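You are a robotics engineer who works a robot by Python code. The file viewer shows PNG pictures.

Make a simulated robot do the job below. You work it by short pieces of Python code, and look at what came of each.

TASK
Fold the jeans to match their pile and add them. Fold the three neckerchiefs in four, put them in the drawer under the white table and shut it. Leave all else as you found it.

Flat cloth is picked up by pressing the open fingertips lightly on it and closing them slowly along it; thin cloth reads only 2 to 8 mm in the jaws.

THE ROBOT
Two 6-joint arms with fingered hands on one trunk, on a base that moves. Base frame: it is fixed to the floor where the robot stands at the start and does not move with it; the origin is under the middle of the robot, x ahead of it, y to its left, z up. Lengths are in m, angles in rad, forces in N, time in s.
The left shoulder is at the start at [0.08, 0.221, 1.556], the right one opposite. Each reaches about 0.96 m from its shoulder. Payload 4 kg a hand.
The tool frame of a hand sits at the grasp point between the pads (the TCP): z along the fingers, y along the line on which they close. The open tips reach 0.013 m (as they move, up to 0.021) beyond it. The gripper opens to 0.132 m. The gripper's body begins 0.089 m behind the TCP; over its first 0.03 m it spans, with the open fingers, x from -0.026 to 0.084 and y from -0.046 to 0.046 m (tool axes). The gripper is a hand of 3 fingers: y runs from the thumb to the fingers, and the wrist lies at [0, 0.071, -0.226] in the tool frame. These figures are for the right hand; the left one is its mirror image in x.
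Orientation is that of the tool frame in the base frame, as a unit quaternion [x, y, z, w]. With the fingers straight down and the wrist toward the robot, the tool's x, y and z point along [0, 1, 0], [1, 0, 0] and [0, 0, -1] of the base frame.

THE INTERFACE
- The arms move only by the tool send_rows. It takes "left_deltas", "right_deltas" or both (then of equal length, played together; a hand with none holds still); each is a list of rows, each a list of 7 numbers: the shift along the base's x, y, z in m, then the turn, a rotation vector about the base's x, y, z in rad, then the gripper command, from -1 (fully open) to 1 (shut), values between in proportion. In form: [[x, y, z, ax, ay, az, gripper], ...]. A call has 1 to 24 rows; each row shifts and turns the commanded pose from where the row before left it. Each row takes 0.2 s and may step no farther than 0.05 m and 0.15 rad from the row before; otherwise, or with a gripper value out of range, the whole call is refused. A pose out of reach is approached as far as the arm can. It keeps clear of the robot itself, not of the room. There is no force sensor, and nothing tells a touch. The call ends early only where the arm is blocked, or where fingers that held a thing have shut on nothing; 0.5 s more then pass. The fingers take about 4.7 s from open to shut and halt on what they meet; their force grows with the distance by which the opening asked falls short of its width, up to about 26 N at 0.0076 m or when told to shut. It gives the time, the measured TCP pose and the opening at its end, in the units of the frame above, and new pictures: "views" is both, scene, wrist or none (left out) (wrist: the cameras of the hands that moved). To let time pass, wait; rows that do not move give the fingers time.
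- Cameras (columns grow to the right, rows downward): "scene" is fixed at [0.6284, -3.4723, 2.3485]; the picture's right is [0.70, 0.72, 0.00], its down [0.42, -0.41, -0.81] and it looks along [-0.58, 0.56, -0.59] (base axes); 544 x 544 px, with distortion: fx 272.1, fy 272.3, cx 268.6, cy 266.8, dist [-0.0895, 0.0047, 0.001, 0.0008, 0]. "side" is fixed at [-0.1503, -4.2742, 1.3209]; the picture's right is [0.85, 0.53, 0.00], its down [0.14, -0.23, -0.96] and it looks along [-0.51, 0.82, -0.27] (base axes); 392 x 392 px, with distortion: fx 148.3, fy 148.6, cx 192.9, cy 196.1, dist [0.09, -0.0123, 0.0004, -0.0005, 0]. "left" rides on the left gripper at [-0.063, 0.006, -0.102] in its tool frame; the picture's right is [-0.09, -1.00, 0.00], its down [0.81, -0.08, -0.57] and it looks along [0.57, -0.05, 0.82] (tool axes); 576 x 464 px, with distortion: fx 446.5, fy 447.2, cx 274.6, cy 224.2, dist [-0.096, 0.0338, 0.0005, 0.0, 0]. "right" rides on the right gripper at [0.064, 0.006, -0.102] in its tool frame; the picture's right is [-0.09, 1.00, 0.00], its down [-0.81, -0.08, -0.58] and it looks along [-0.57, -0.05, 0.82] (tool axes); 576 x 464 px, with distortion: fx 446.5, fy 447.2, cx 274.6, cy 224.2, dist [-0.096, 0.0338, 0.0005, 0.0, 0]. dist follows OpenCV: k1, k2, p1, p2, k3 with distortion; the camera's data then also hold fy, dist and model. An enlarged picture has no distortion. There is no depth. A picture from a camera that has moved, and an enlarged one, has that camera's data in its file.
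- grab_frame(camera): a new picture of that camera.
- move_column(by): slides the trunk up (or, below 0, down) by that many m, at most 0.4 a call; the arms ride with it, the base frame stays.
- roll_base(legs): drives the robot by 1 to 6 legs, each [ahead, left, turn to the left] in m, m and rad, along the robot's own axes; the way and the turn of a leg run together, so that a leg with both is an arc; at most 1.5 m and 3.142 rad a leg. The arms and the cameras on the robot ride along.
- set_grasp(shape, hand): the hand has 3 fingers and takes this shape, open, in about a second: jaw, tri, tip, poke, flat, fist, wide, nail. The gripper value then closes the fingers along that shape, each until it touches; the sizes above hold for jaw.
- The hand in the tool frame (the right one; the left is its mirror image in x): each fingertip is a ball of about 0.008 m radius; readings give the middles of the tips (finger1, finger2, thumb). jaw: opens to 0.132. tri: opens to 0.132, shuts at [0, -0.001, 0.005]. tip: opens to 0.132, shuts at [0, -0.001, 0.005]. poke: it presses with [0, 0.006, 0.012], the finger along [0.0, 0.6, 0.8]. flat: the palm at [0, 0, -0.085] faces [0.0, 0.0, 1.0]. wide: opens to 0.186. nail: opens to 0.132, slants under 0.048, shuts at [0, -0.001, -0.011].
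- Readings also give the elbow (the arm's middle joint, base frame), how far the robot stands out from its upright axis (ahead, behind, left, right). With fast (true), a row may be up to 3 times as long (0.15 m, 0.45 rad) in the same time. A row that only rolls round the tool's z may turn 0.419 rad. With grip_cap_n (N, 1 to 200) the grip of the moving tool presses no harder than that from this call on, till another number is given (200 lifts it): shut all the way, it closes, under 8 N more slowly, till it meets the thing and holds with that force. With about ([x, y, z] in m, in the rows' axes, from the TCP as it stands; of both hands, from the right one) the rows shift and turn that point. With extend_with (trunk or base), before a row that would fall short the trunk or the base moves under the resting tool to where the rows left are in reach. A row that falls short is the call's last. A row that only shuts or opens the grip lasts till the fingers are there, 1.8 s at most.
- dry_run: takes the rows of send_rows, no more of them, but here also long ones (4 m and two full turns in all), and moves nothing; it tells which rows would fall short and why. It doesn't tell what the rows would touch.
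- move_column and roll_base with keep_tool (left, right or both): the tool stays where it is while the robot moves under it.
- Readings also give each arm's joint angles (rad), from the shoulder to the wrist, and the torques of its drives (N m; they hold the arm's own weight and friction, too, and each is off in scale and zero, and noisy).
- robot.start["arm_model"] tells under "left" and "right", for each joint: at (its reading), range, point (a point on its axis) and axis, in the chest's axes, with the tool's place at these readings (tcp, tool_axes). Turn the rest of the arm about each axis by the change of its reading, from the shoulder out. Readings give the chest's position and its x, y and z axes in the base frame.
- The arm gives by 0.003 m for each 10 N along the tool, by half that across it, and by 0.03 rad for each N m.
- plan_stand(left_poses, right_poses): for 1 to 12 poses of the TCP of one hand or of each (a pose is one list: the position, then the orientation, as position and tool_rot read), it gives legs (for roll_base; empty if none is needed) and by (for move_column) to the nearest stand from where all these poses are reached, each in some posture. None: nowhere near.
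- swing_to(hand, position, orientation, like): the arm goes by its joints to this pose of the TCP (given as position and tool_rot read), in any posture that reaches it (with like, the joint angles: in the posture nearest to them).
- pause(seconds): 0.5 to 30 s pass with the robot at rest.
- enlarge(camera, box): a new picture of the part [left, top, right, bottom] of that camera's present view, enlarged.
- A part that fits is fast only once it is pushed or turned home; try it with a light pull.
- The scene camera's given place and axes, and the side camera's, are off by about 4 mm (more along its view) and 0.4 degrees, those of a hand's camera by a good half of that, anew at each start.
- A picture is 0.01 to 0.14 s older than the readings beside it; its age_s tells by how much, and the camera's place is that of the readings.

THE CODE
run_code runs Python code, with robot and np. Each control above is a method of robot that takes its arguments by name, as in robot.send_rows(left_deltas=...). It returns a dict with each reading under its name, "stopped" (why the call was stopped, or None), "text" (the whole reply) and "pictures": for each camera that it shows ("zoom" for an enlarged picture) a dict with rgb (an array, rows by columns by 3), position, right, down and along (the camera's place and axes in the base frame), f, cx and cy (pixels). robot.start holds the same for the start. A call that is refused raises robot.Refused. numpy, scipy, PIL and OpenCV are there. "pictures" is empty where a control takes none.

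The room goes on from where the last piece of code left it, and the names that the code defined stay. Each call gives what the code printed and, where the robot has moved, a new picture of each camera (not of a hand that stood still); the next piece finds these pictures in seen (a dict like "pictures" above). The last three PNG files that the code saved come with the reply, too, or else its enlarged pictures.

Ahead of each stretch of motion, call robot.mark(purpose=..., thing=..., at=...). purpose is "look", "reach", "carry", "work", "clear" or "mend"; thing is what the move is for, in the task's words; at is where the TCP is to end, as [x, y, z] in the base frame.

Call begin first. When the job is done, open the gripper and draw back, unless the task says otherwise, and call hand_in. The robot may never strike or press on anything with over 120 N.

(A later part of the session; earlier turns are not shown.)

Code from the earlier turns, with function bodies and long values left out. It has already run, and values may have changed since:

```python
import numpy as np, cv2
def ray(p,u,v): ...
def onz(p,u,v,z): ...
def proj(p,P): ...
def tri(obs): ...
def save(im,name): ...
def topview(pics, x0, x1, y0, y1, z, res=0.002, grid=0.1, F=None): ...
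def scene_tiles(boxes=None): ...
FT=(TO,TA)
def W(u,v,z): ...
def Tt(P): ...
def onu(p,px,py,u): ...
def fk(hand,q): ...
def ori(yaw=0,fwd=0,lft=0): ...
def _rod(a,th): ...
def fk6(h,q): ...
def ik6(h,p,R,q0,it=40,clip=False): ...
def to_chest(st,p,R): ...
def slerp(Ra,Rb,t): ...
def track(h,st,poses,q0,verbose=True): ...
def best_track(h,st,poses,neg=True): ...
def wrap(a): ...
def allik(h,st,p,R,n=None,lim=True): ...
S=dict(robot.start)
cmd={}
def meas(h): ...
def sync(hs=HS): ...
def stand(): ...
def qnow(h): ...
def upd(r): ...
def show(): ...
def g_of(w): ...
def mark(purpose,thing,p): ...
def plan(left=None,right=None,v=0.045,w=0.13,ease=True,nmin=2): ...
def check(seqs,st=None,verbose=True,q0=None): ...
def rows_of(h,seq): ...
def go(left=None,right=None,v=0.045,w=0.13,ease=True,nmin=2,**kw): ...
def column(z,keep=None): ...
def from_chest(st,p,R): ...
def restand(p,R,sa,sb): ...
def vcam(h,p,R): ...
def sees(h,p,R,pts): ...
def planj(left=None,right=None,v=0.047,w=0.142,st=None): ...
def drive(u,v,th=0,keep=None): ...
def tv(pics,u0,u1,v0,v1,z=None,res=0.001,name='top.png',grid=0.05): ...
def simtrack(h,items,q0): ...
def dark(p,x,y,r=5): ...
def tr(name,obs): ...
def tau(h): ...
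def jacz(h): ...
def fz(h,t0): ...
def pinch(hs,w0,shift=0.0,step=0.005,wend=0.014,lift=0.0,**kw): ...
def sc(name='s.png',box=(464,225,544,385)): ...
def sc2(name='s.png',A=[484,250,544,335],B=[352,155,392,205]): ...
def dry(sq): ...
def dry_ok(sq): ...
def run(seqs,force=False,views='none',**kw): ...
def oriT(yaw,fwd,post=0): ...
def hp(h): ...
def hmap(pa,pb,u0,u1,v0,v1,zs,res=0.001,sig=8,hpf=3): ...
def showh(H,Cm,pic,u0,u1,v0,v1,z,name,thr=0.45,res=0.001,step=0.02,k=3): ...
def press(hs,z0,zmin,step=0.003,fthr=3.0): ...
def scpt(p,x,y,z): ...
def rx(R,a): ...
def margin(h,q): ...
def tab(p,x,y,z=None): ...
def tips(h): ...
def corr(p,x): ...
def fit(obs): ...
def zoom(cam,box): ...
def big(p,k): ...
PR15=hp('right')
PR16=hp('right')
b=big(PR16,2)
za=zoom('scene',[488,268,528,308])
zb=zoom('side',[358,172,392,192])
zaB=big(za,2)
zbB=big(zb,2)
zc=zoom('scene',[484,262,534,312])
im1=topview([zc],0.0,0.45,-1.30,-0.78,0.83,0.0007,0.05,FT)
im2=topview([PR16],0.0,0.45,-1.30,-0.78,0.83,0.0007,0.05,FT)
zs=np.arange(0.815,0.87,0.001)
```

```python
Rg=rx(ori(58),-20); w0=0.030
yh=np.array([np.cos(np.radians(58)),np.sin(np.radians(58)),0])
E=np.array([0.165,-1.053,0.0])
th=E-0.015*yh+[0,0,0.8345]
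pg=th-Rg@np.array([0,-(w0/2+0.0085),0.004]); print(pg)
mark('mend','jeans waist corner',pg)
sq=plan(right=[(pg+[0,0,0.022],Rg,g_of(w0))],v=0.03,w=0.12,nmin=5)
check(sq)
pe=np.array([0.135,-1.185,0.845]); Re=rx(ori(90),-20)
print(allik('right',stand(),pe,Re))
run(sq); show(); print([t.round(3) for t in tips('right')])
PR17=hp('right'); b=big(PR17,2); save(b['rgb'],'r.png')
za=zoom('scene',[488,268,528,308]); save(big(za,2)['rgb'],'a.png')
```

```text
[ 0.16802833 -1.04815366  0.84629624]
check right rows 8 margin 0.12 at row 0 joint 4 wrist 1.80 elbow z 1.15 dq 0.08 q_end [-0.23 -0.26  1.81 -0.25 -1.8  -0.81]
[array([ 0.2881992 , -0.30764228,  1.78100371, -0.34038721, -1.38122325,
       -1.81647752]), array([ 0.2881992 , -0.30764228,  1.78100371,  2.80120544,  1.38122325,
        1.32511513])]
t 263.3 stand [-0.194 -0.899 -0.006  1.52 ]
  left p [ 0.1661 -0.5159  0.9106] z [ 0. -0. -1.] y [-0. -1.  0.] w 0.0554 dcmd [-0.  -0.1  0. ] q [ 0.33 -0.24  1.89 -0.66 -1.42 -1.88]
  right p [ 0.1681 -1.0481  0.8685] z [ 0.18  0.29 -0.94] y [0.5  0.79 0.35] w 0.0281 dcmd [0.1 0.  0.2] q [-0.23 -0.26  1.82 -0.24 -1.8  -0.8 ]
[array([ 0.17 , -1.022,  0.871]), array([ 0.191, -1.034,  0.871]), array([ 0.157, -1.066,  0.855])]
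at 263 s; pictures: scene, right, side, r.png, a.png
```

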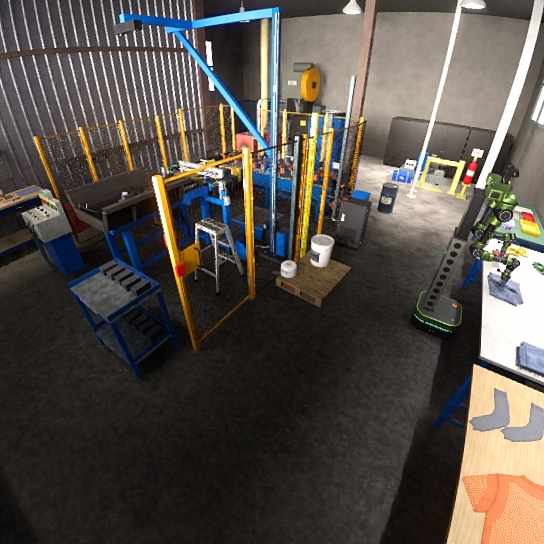

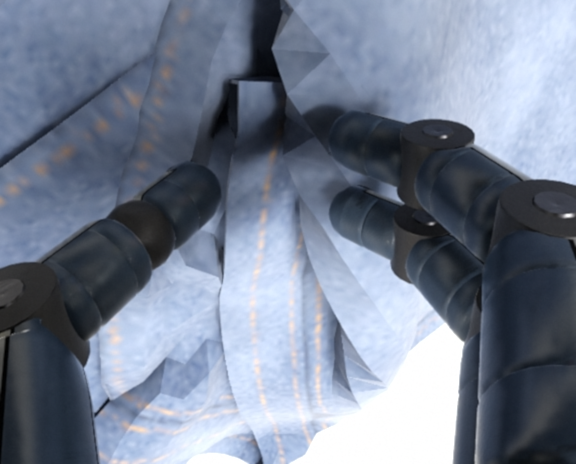

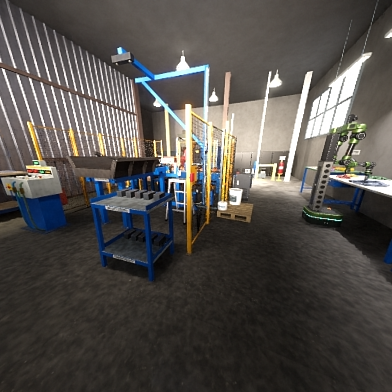

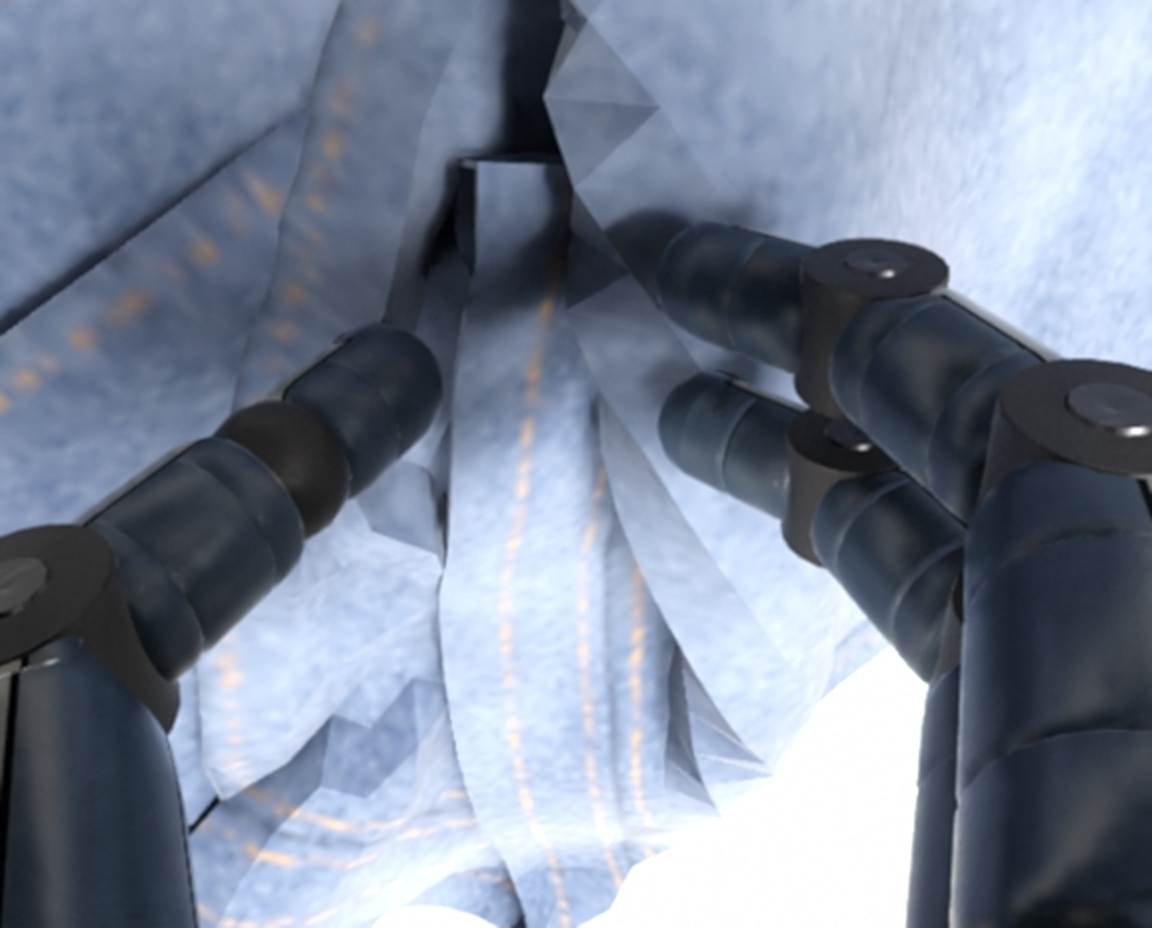

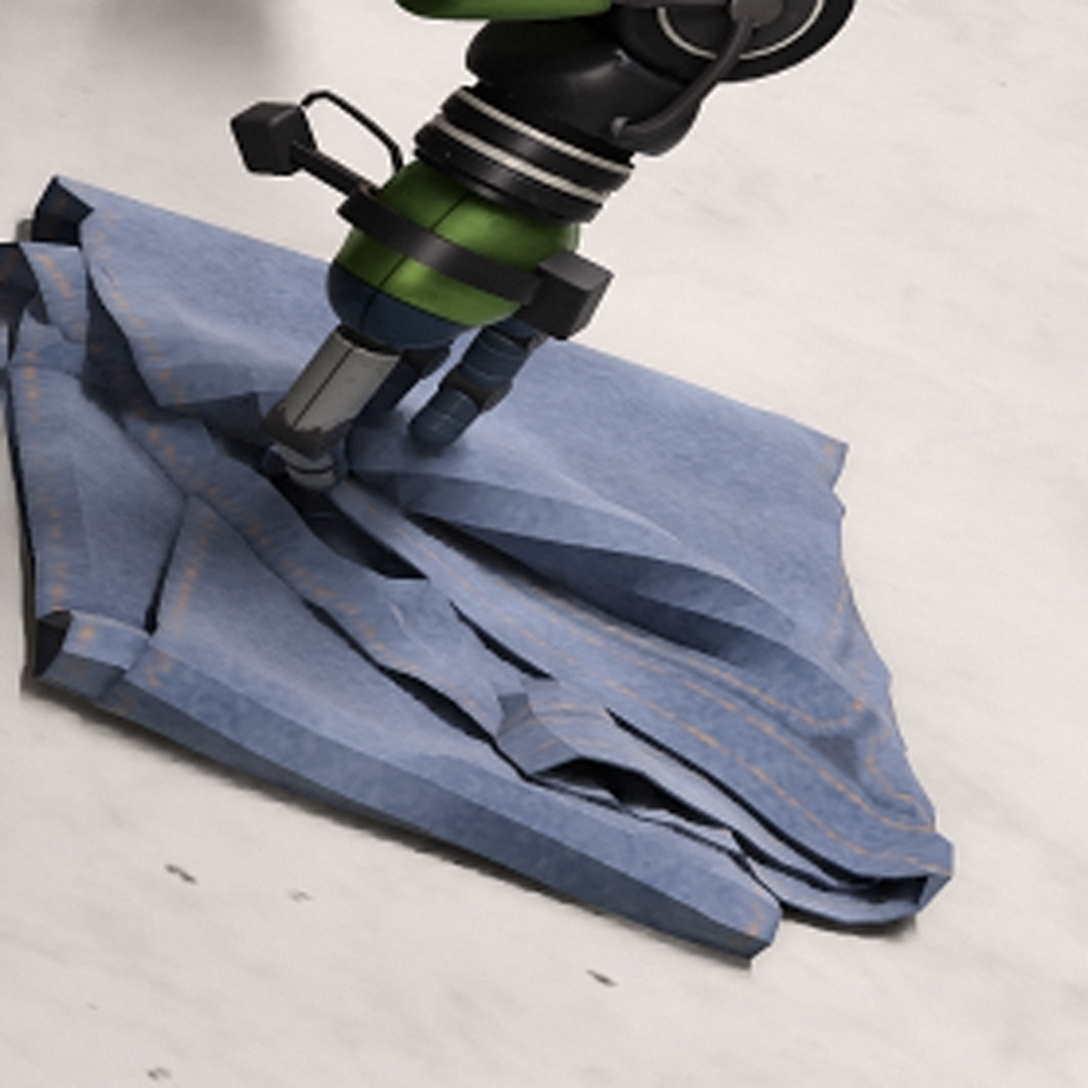

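```python
b16=big(PR16,2)
tr('corner',[(b,476,163),(b16,652,303)])
tr('notchC',[(b,443,560),(b16,430,455)])
tr('cross',[(b,305,105),(b16,603,193)])
zs=np.arange(0.815,0.875,0.001)
H,Cm=hmap(PR16,PR17,0.09,0.27,-1.16,-0.96,zs,sig=5)
showh(H,Cm,PR17,0.09,0.27,-1.16,-0.96,0.84,'h.png',thr=0.4,step=0.01,k=5)
for x,y in [(476,163),(470,280),(455,400),(445,560)]: print(tab(b,x,y,0.843).round(4))
```

```text
corner [ 0.1522 -1.0332  0.8301] [0.0002, 0.0002]
notchC [ 0.2024 -1.0875  0.8339] [0.0012, 0.0012]
cross [ 0.1319 -1.047   0.8115] [0.0001, 0.0001]
[ 0.1471 -1.0337  0.843 ]
[ 0.1599 -1.0458  0.843 ]
[ 0.1737 -1.061   0.843 ]
[ 0.197  -1.0839  0.843 ]
at 263 s; pictures: h.png
```

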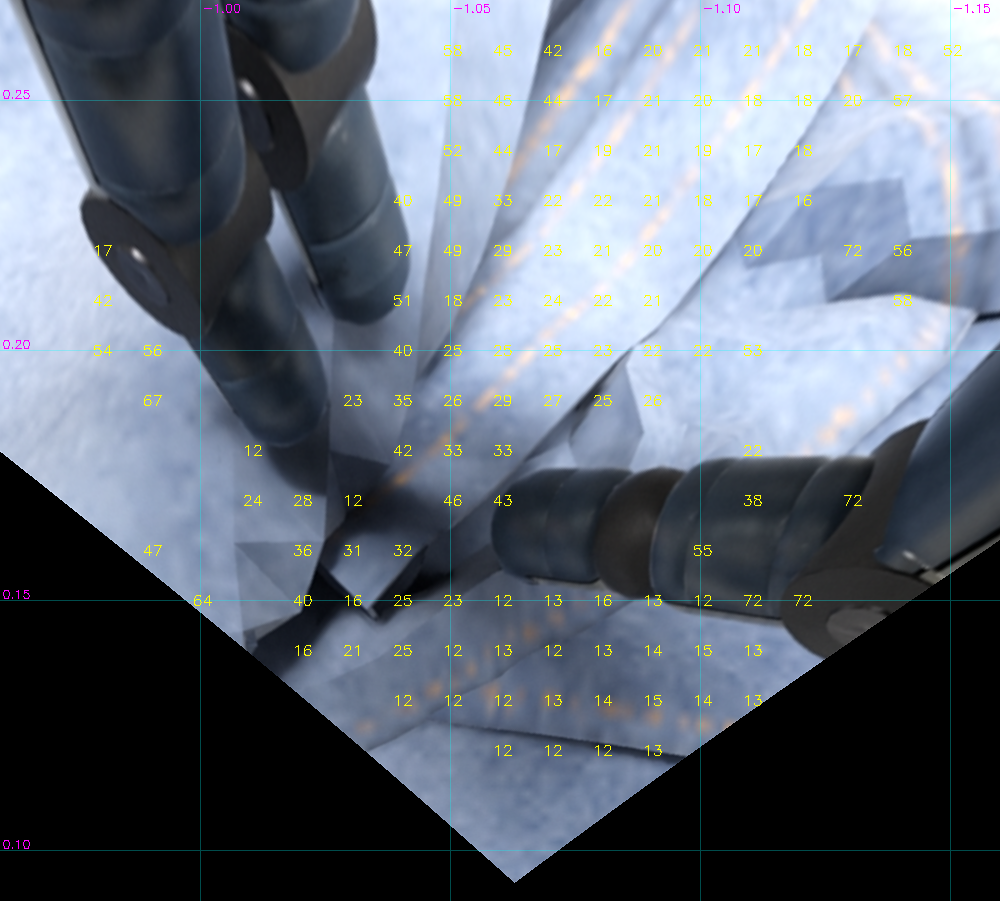

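```python
Rg=rx(ori(55),-27); w0=0.028
yh=np.array([np.cos(np.radians(55)),np.sin(np.radians(55)),0])
th=np.array([0.149,-1.061,0.832])
off=Rg@np.array([0,-(w0/2+0.0085),0.004])
pg=th-off; p2=pg+0.019*yh
mark('mend','jeans waist corner',p2)
sq=plan(right=[(pg,Rg,g_of(w0))],v=0.01,w=0.06,nmin=3); run(sq)
sq=plan(right=[(p2,Rg,g_of(w0))],v=0.007,w=0.06,nmin=3); run(sq)
show(); print([t.round(3) for t in tips('right')])
PR18=hp('right'); b=big(PR18,2); save(b['rgb'],'r.png')
za=zoom('scene',[488,268,528,308]); save(big(za,2)['rgb'],'a.png')
```

```text
t 265.9 stand [-0.194 -0.899 -0.006  1.52 ]
  left p [ 0.1659 -0.516   0.9107] z [ 0. -0. -1.] y [-0. -1.  0.] w 0.0554 dcmd [-0.2 -0.2  0.1] q [ 0.33 -0.24  1.89 -0.66 -1.42 -1.88]
  right p [ 0.1696 -1.0305  0.8461] z [ 0.26  0.37 -0.89] y [0.51 0.73 0.45] w 0.0263 dcmd [-0.7 -0.   0.3] q [-0.23 -0.29  1.77 -0.15 -1.64 -0.72]
[array([ 0.172, -1.006,  0.851]), array([ 0.193, -1.02 ,  0.851]), array([ 0.158, -1.045,  0.832])]
at 266 s; pictures: scene, right, side, r.png, a.png
```

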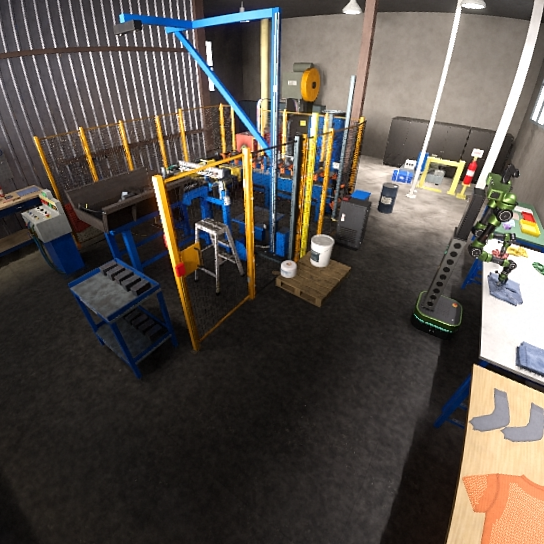

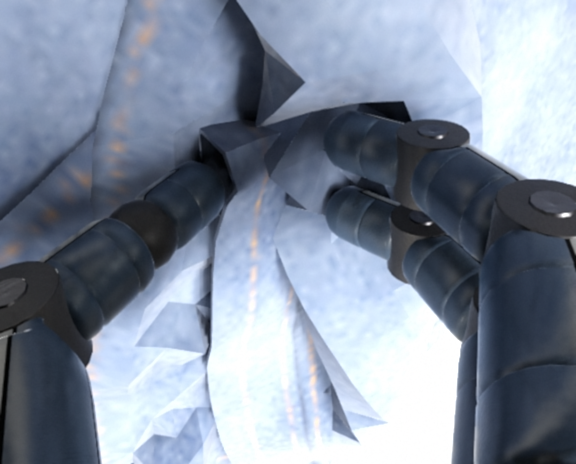

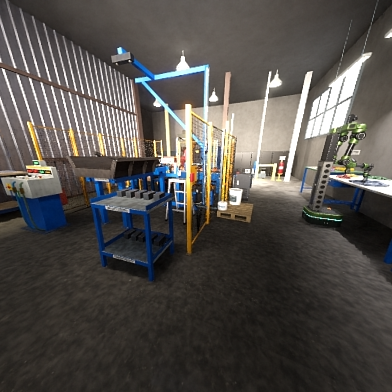

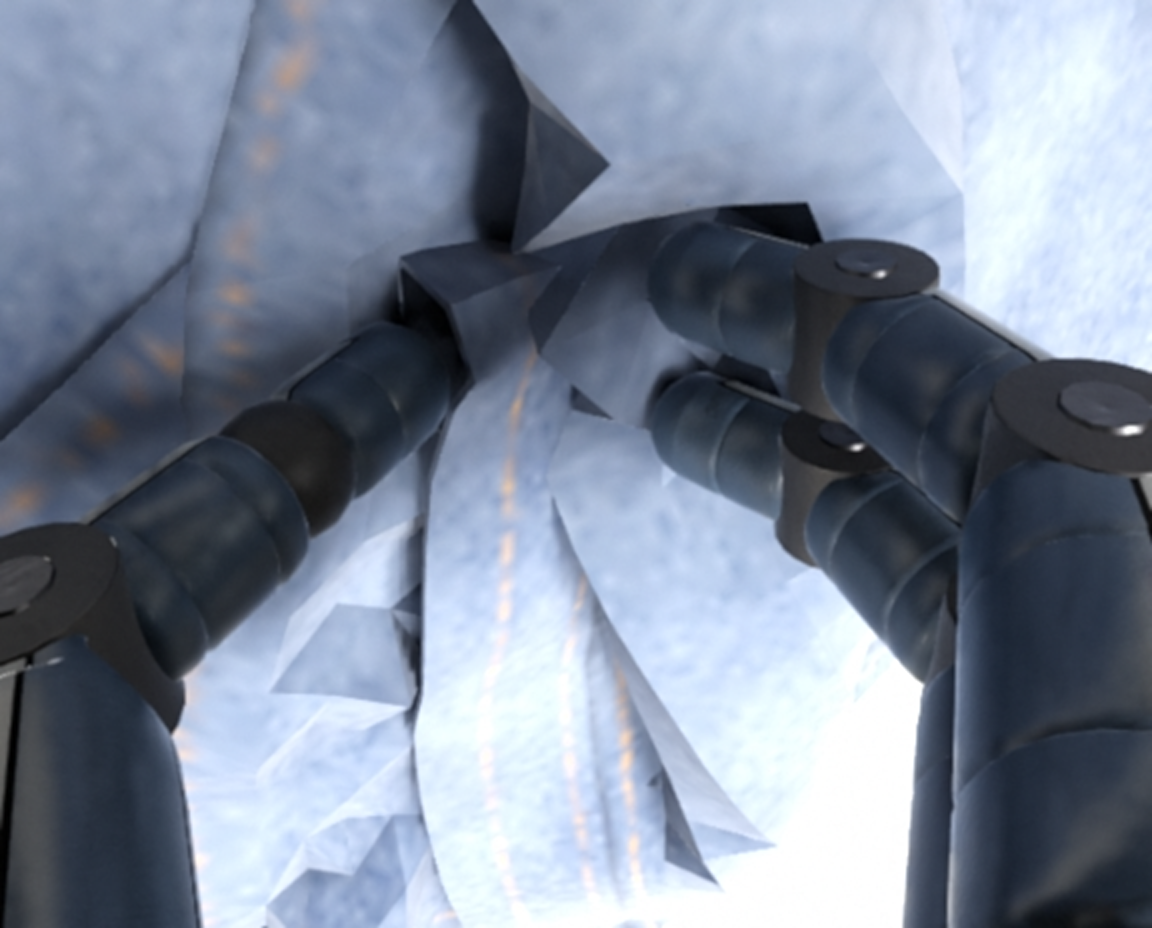

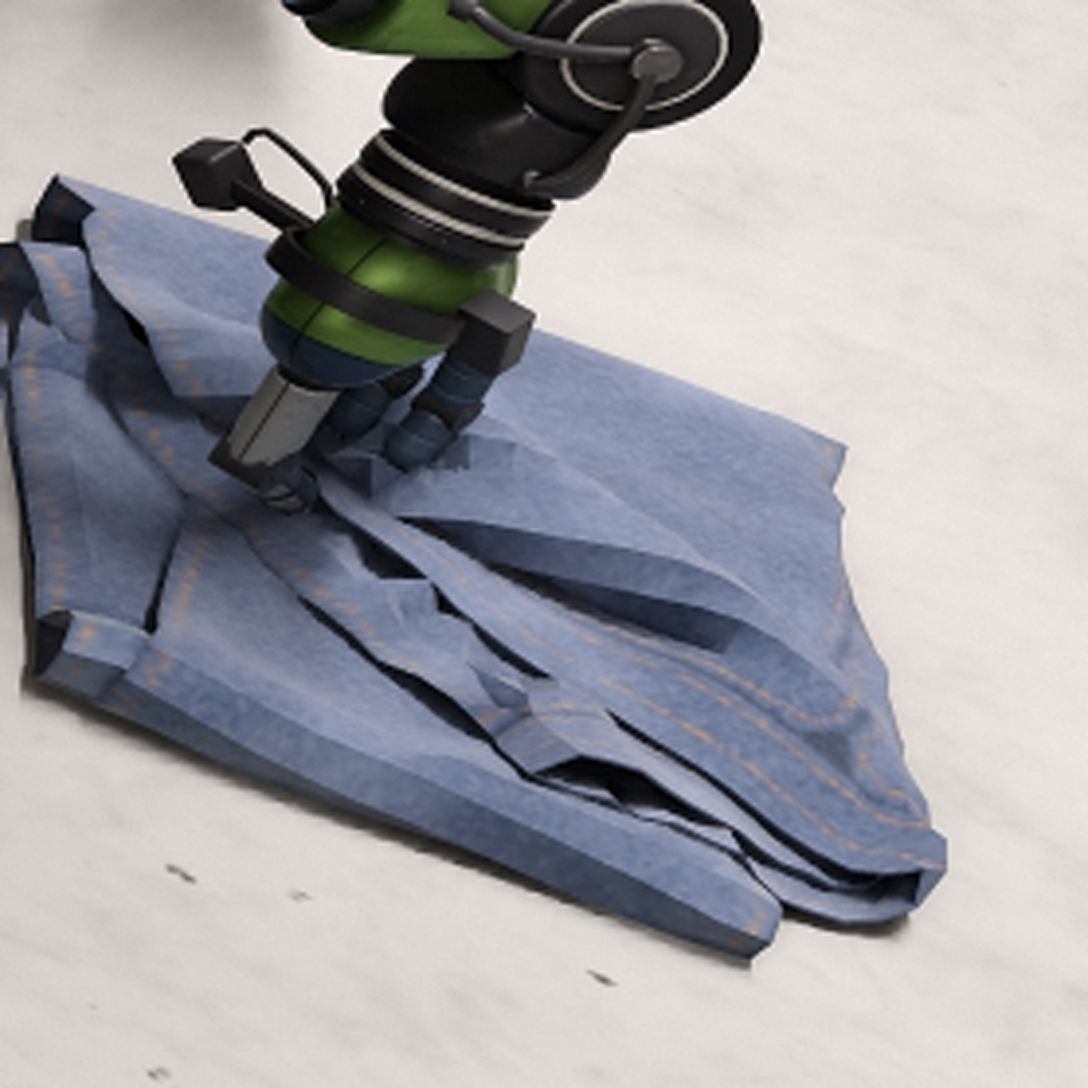

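```python
p,R=cmd['right']; y=R[:,1]
seq=[]
for k,w in enumerate([0.022,0.017,0.013]):
    seq.append((p-y*0.5*(w0-w)/2+[0,0,0.001*(k+1)],R,g_of(w)))
pe=p-y*0.5*(w0-0.006)/2+[0,0,0.003]
seq+=[(pe,R,1.0)]*4
r=run({'right':seq},grip_cap_n=16); show()
sq=plan(right=[(pe+[-0.008,-0.025,0.02],rx(ori(60),-27),1.0)],v=0.012,w=0.06,nmin=3); run(sq); show()
PR19=hp('right'); b=big(PR19,2); save(b['rgb'],'r.png')
za=zoom('scene',[488,268,528,308]); save(big(za,2)['rgb'],'a.png')
```

```text
t 267.8 stand [-0.194 -0.899 -0.006  1.52 ]
  left p [ 0.166  -0.5159  0.9107] z [ 0. -0. -1.] y [-0. -1.  0.] w 0.0554 dcmd [-0.1 -0.1  0.1] q [ 0.33 -0.24  1.89 -0.66 -1.42 -1.88]
  right p [ 0.1677 -1.034   0.8463] z [ 0.26  0.37 -0.89] y [0.51 0.73 0.45] w 0.007 dcmd [0.2 0.5 0. ] q [-0.22 -0.3   1.77 -0.16 -1.64 -0.74]
t 269.2 stand [-0.194 -0.899 -0.006  1.52 ]
  left p [ 0.166  -0.5159  0.9107] z [ 0. -0. -1.] y [-0. -1.  0.] w 0.0554 dcmd [-0.1 -0.1  0.1] q [ 0.33 -0.24  1.89 -0.66 -1.42 -1.88]
  right p [ 0.1594 -1.0589  0.866 ] z [ 0.23  0.39 -0.89] y [0.44 0.77 0.45] w 0.0032 dcmd [-0.2  0.6 -0.3] q [-0.12 -0.34  1.86 -0.18 -1.66 -0.94]
at 269 s; pictures: scene, right, side, r.png, a.png
```

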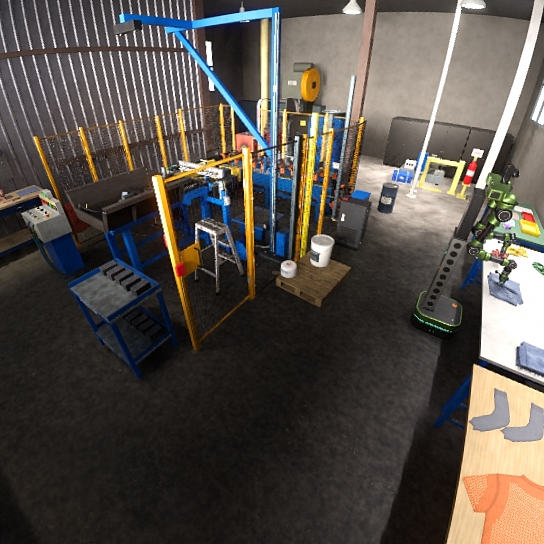

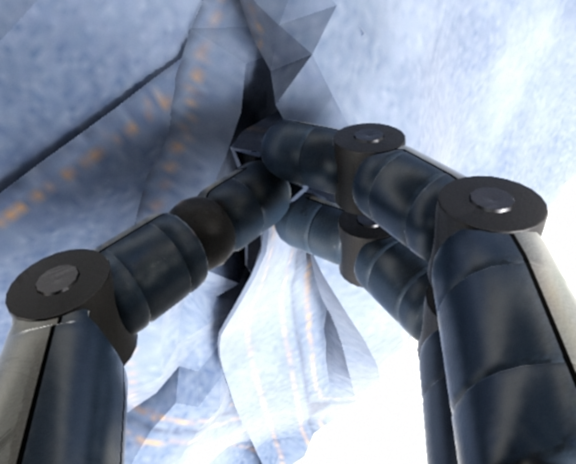

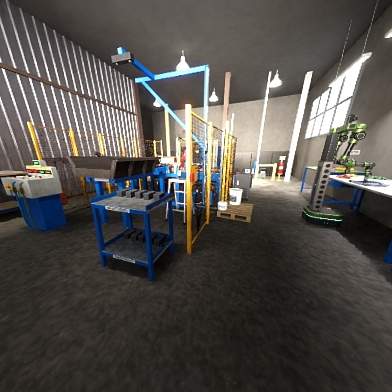

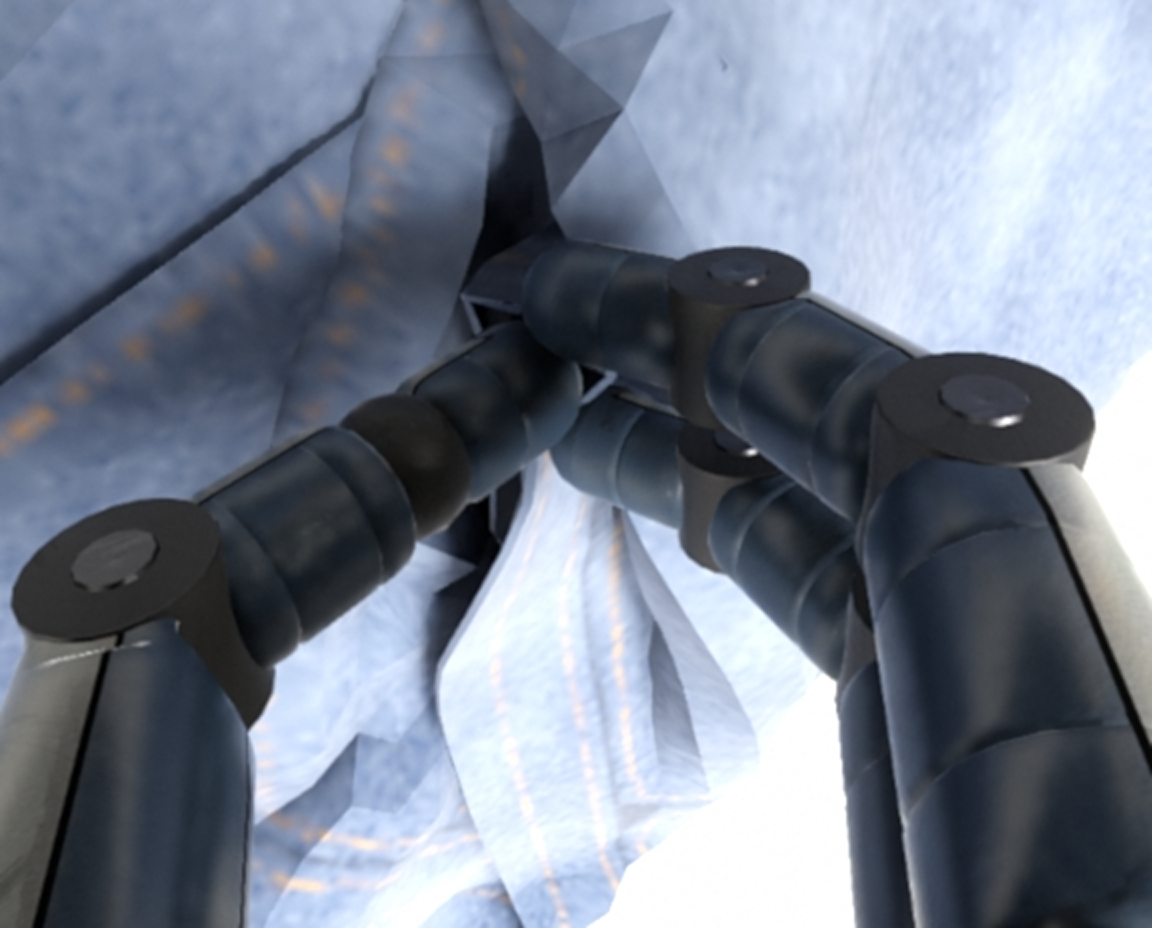

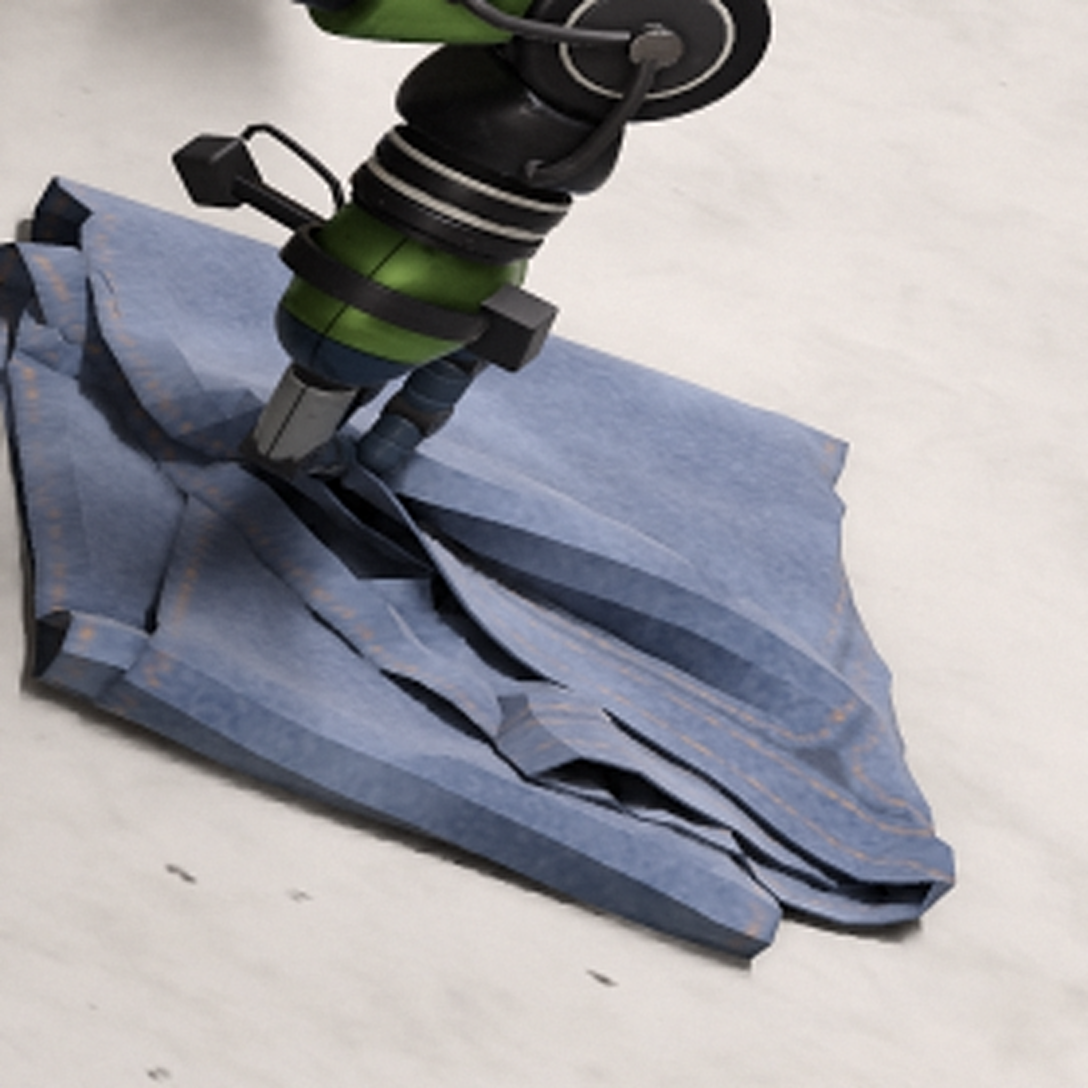

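```python
mark('mend','jeans waist corner',(0.128,-1.17,0.85))
sq=plan(right=[((0.143,-1.10,0.868),rx(ori(70),-30),1.0),((0.130,-1.15,0.862),rx(ori(82),-33),1.0)],v=0.016,w=0.07,nmin=4); run(sq); show()
PR20=hp('right'); b=big(PR20,2); save(b['rgb'],'r.png')
o=sc2('s.png')
```

```text
t 271.2 stand [-0.194 -0.899 -0.006  1.52 ]
  left p [ 0.166  -0.5159  0.9107] z [ 0. -0. -1.] y [-0. -1.  0.] w 0.0554 dcmd [-0.1 -0.1  0.1] q [ 0.33 -0.24  1.89 -0.66 -1.42 -1.88]
  right p [ 0.1295 -1.1496  0.862 ] z [ 0.08  0.54 -0.84] y [0.12 0.83 0.55] w 0.0031 dcmd [-0.5  0.4  0. ] q [ 0.37 -0.34  1.83 -0.12 -1.46 -1.79]
at 271 s; pictures: scene, right, side, r.png, s.png
```

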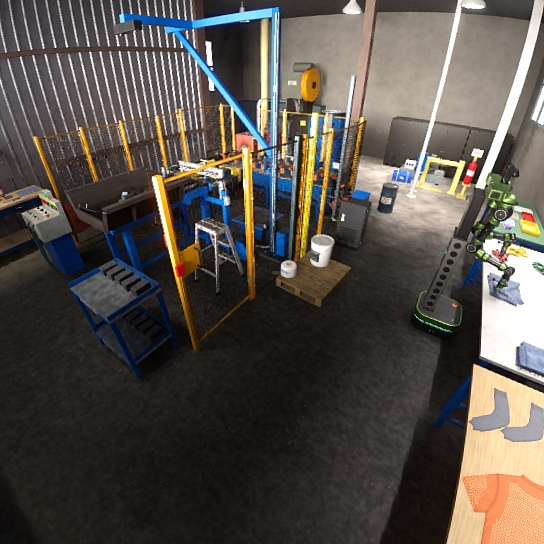

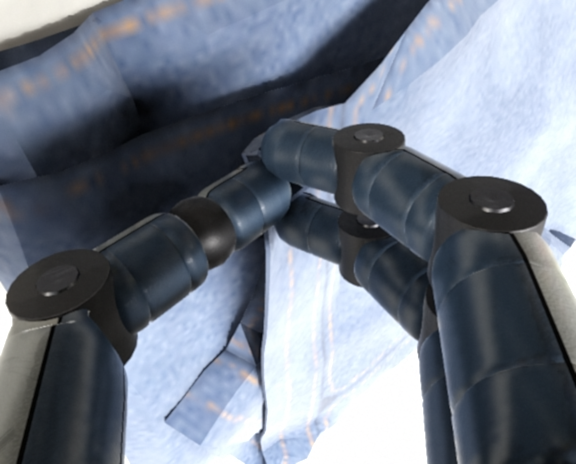

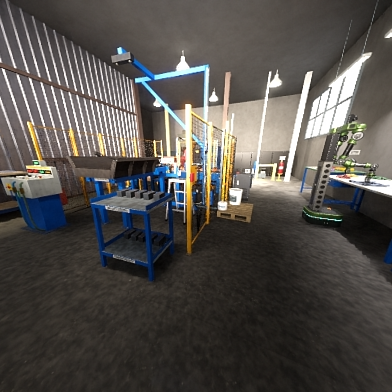

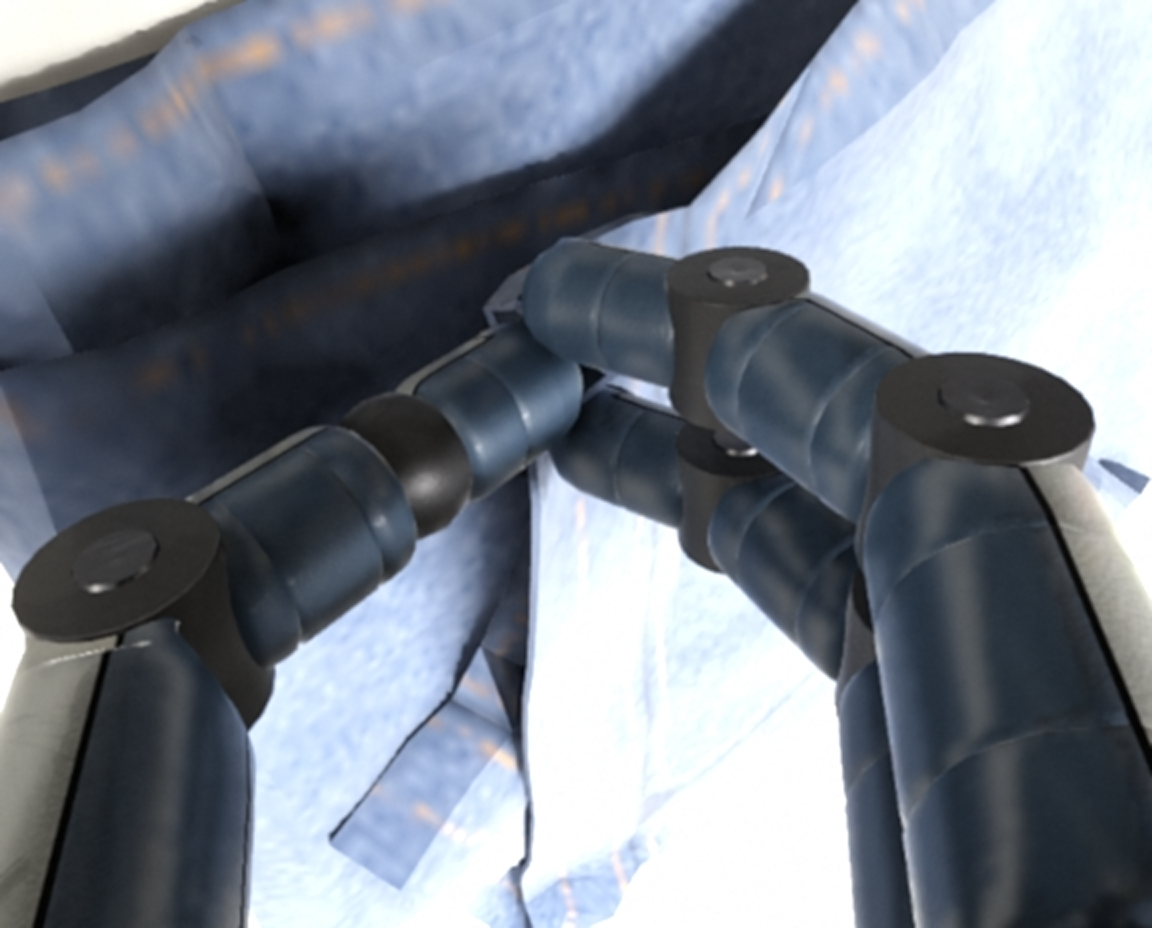

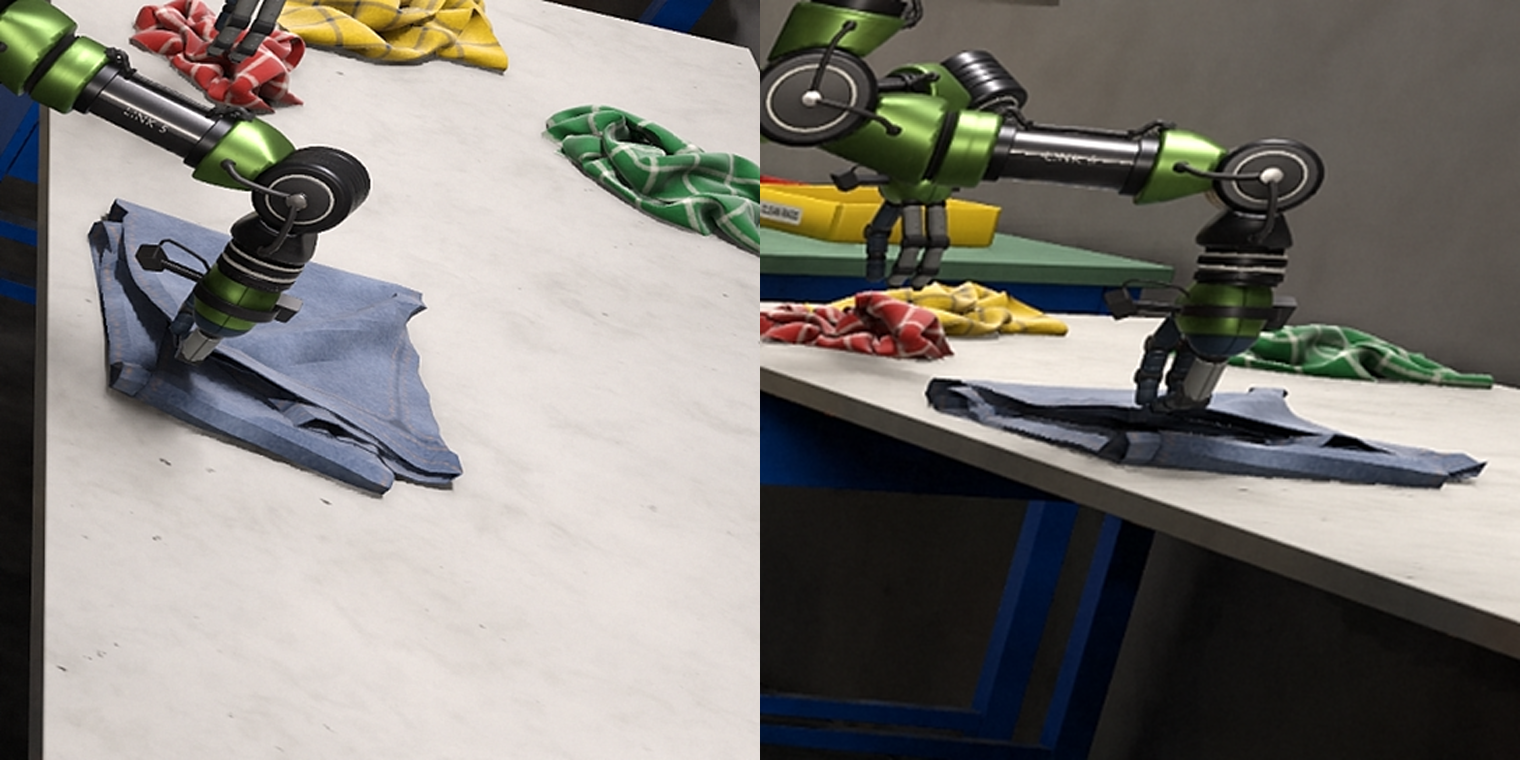

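```python
R1=rx(ori(86),-27)
sq=plan(right=[((0.133,-1.170,0.843),R1,1.0)],v=0.01,w=0.06,nmin=3); run(sq)
mark('clear','jeans',(0.12,-1.2,0.93))
p=np.array([0.133,-1.170,0.843])
seq=[(p,R1,g_of(0.02)),(p,R1,g_of(0.028)),(p,R1,g_of(0.028)),(p+[0,-0.008,0.001],R1,g_of(0.03)),(p+[0,-0.02,0.006],R1,g_of(0.03)),(p+[0,-0.03,0.018],R1,g_of(0.032))]
run({'right':seq})
sq=plan(right=[((0.11,-1.19,0.93),rx(ori(92,8),-20),g_of(0.06))],v=0.03,w=0.1,nmin=3); run(sq); show()
PR21=hp('right'); b=big(PR21,2); save(b['rgb'],'r.png')
o=sc2('s.png')
zc=zoom('scene',[484,262,534,312])
im1=topview([zc],0.0,0.45,-1.30,-0.78,0.83,0.0007,0.05,FT)
save(im1,'top.png')
```

```text
right hand would fall short: row 3, 4 (row 3: the arm would meet the robot's body; short by 0.017 m and 0.052 rad; the last pose is in reach with the trunk moved by -0.15 m; with extend_with the robot looks for a place from which the rows are in reach)
right fingertips at the last pose, as now bent (base frame): [[0.815, -0.813, 0.931], [0.838, -0.807, 0.935], [0.84, -0.856, 0.917]]
Traceback (most recent call last):
  File "code107", line 7, in <module>
    sq=plan(right=[((0.11,-1.19,0.93),rx(ori(92,8),-20),g_of(0.06))],v=0.03,w=0.1,nmin=3); run(sq); show()
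                                                                                           ~~~^^^^
  File "code30", line 17, in run
    if 'short by' in d['text']: print(d['text']); raise RuntimeError('dry run falls short')
                                                  ^^^^^^^^^^^^^^^^^^^^^^^^^^^^^^^^^^^^^^^^^
RuntimeError: dry run falls short
at 276 s; pictures: scene, right, side
```

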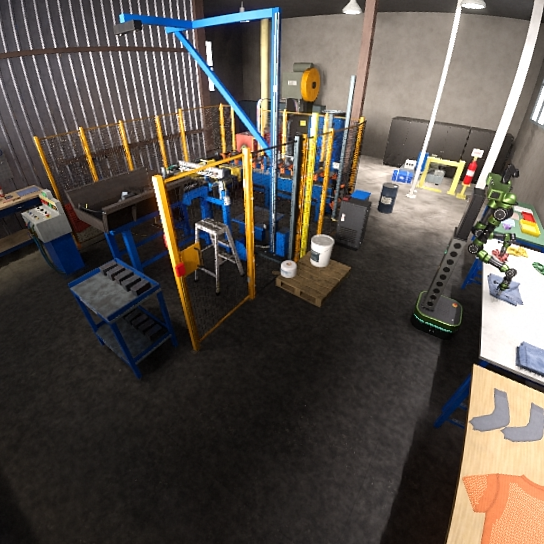

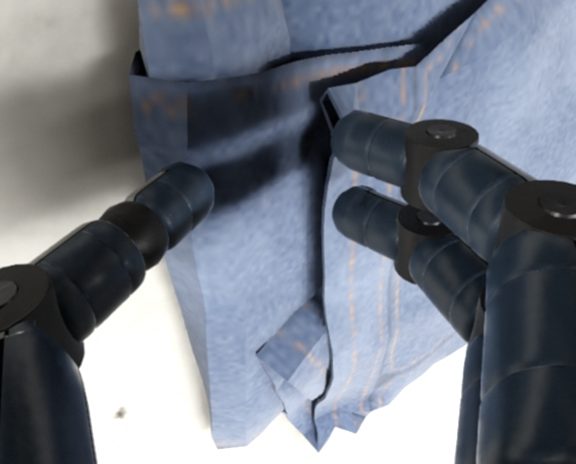

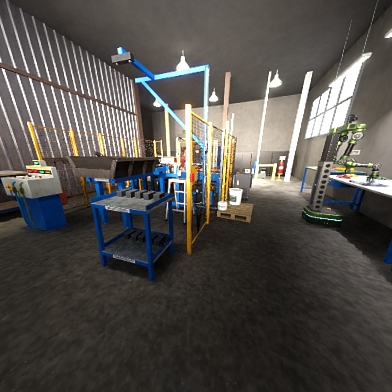

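```python
sync(); show()
PR21=hp('right')
o=sc2('s.png')
zc=zoom('scene',[484,262,534,312])
im1=topview([zc],0.0,0.45,-1.30,-0.78,0.83,0.0007,0.05,FT)
save(im1,'top.png')
zp=zoom('scene',[504,332,544,382]); save(big(zp,2)['rgb'],'p.png')
```

```text
t 275.5 stand [-0.194 -0.899 -0.006  1.52 ]
  left p [ 0.166  -0.5161  0.9107] z [ 0. -0. -1.] y [-0. -1.  0.] w 0.0554 dcmd [0. 0. 0.] q [ 0.33 -0.24  1.89 -0.66 -1.42 -1.88]
  right p [ 0.133  -1.1997  0.8607] z [ 0.03  0.45 -0.89] y [0.06 0.89 0.46] w 0.0312 dcmd [0. 0. 0.] q [ 0.44 -0.29  1.81 -0.21 -1.44 -1.93]
at 276 s; pictures: s.png, top.png, p.png
```

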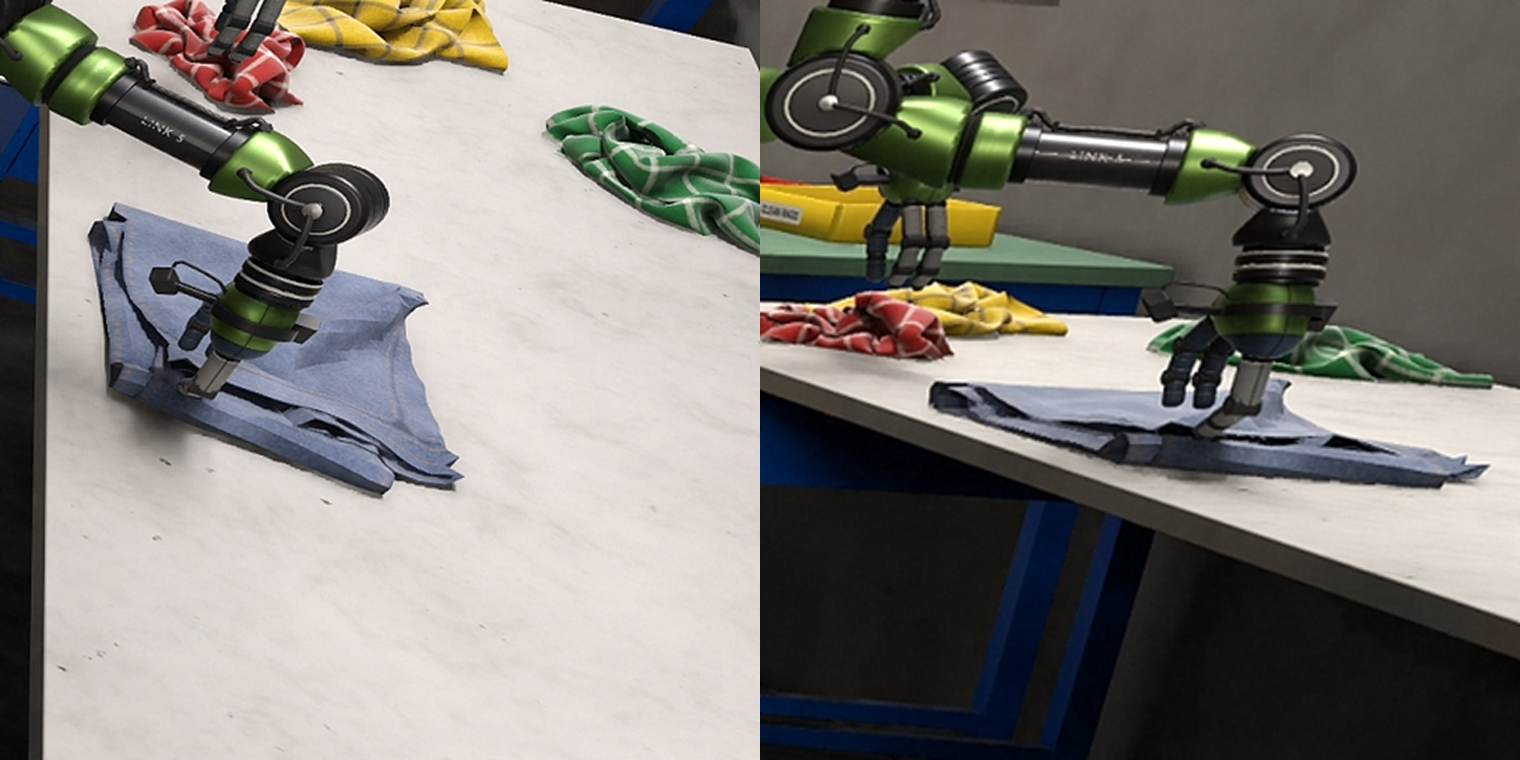

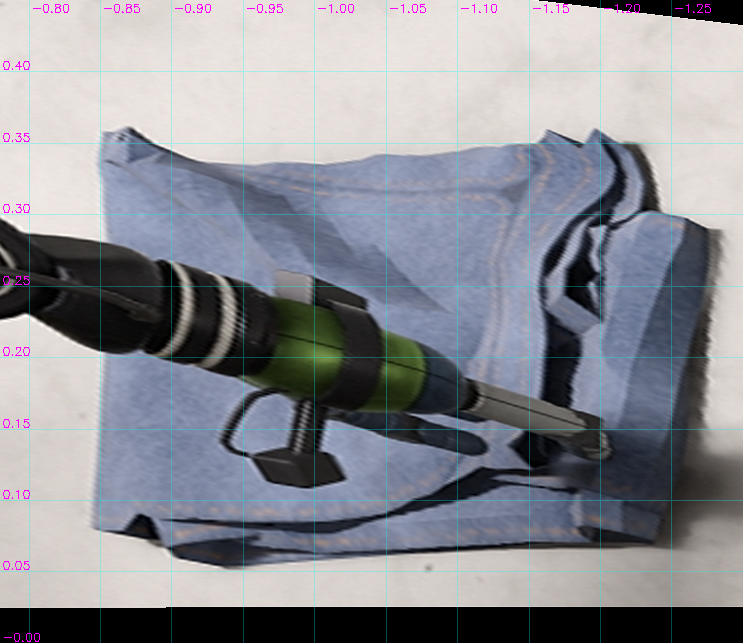

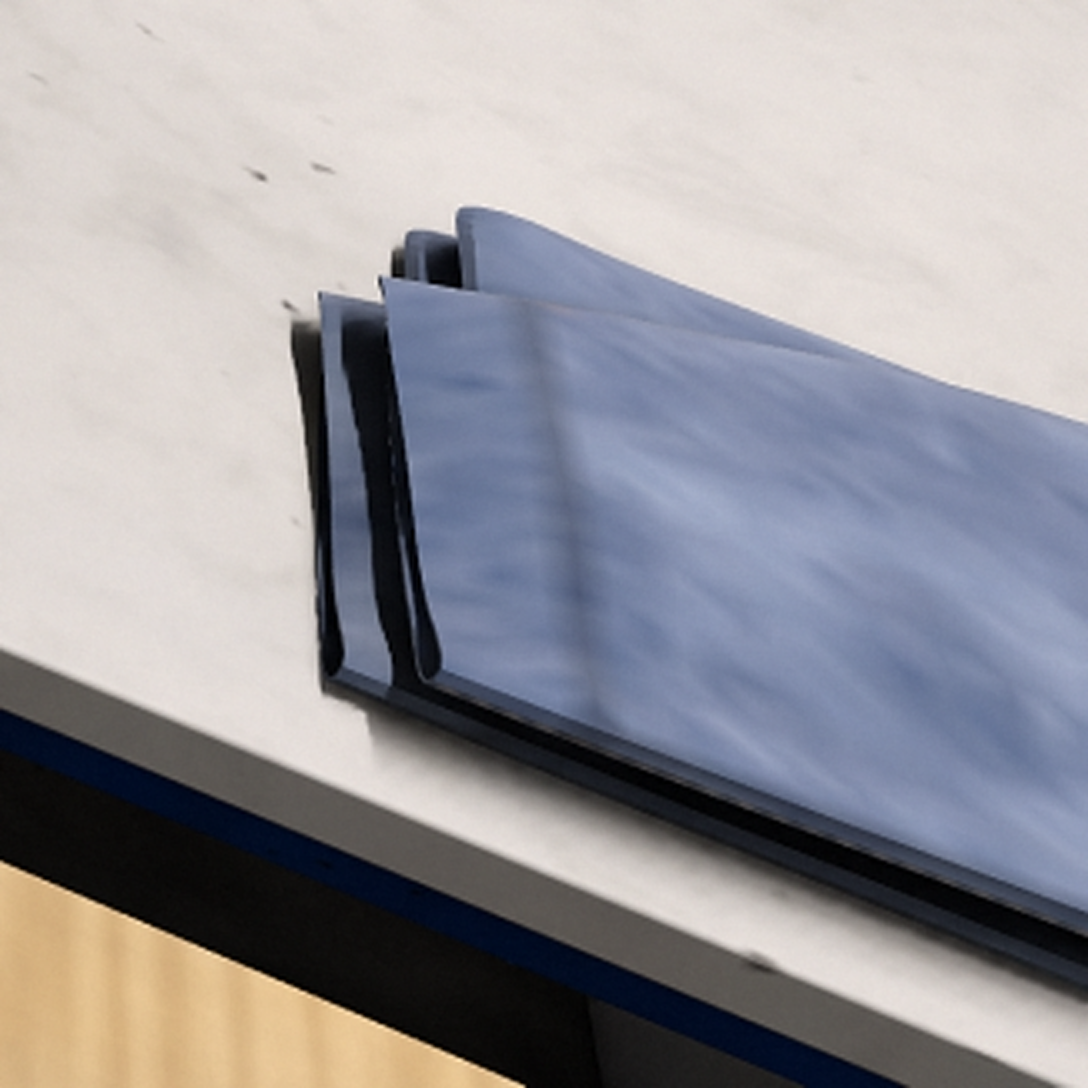

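```python
z1=zoom('scene',[400,270,520,440]); z2=zoom('side',[290,170,392,290])
print(z1['rgb'].shape,z2['rgb'].shape)
def bright(im,g=0.55): return (255*(im/255.)**g).astype(np.uint8)
z1B=big(z1,2); z2B=big(z2,2.5)
save(bright(z1B['rgb']),'a.png'); save(bright(z2B['rgb']),'b.png')
im=topview([z1,zoom('scene',[380,330,544,494])],-0.9,0.6,-2.6,-0.4,0.0,0.002,0.1,FT); save(bright(im),'top.png')
print({k:v for k,v in S.items() if k not in('pictures','text','arm_model') and not k.startswith(('left','right'))})
```

```text
(544, 544, 3) (392, 392, 3)
{'stopped': None, 'clock': 275.5, 'trunk travel left (down, up)': [-0.773, 0.067], 'robot x, y, heading': [0.4771, -0.6096, 0.195], 'stands out': [0.41, 0.29, 0.46, 0.4], 'chest position': [0.4809, -0.6124, 1.5202], 'chest axes': [[0.9802, 0.198, -0.001], [-0.198, 0.9802, 0.0], [0.0009, 0.0002, 1.0]]}
at 276 s; pictures: a.png, b.png, top.png
```

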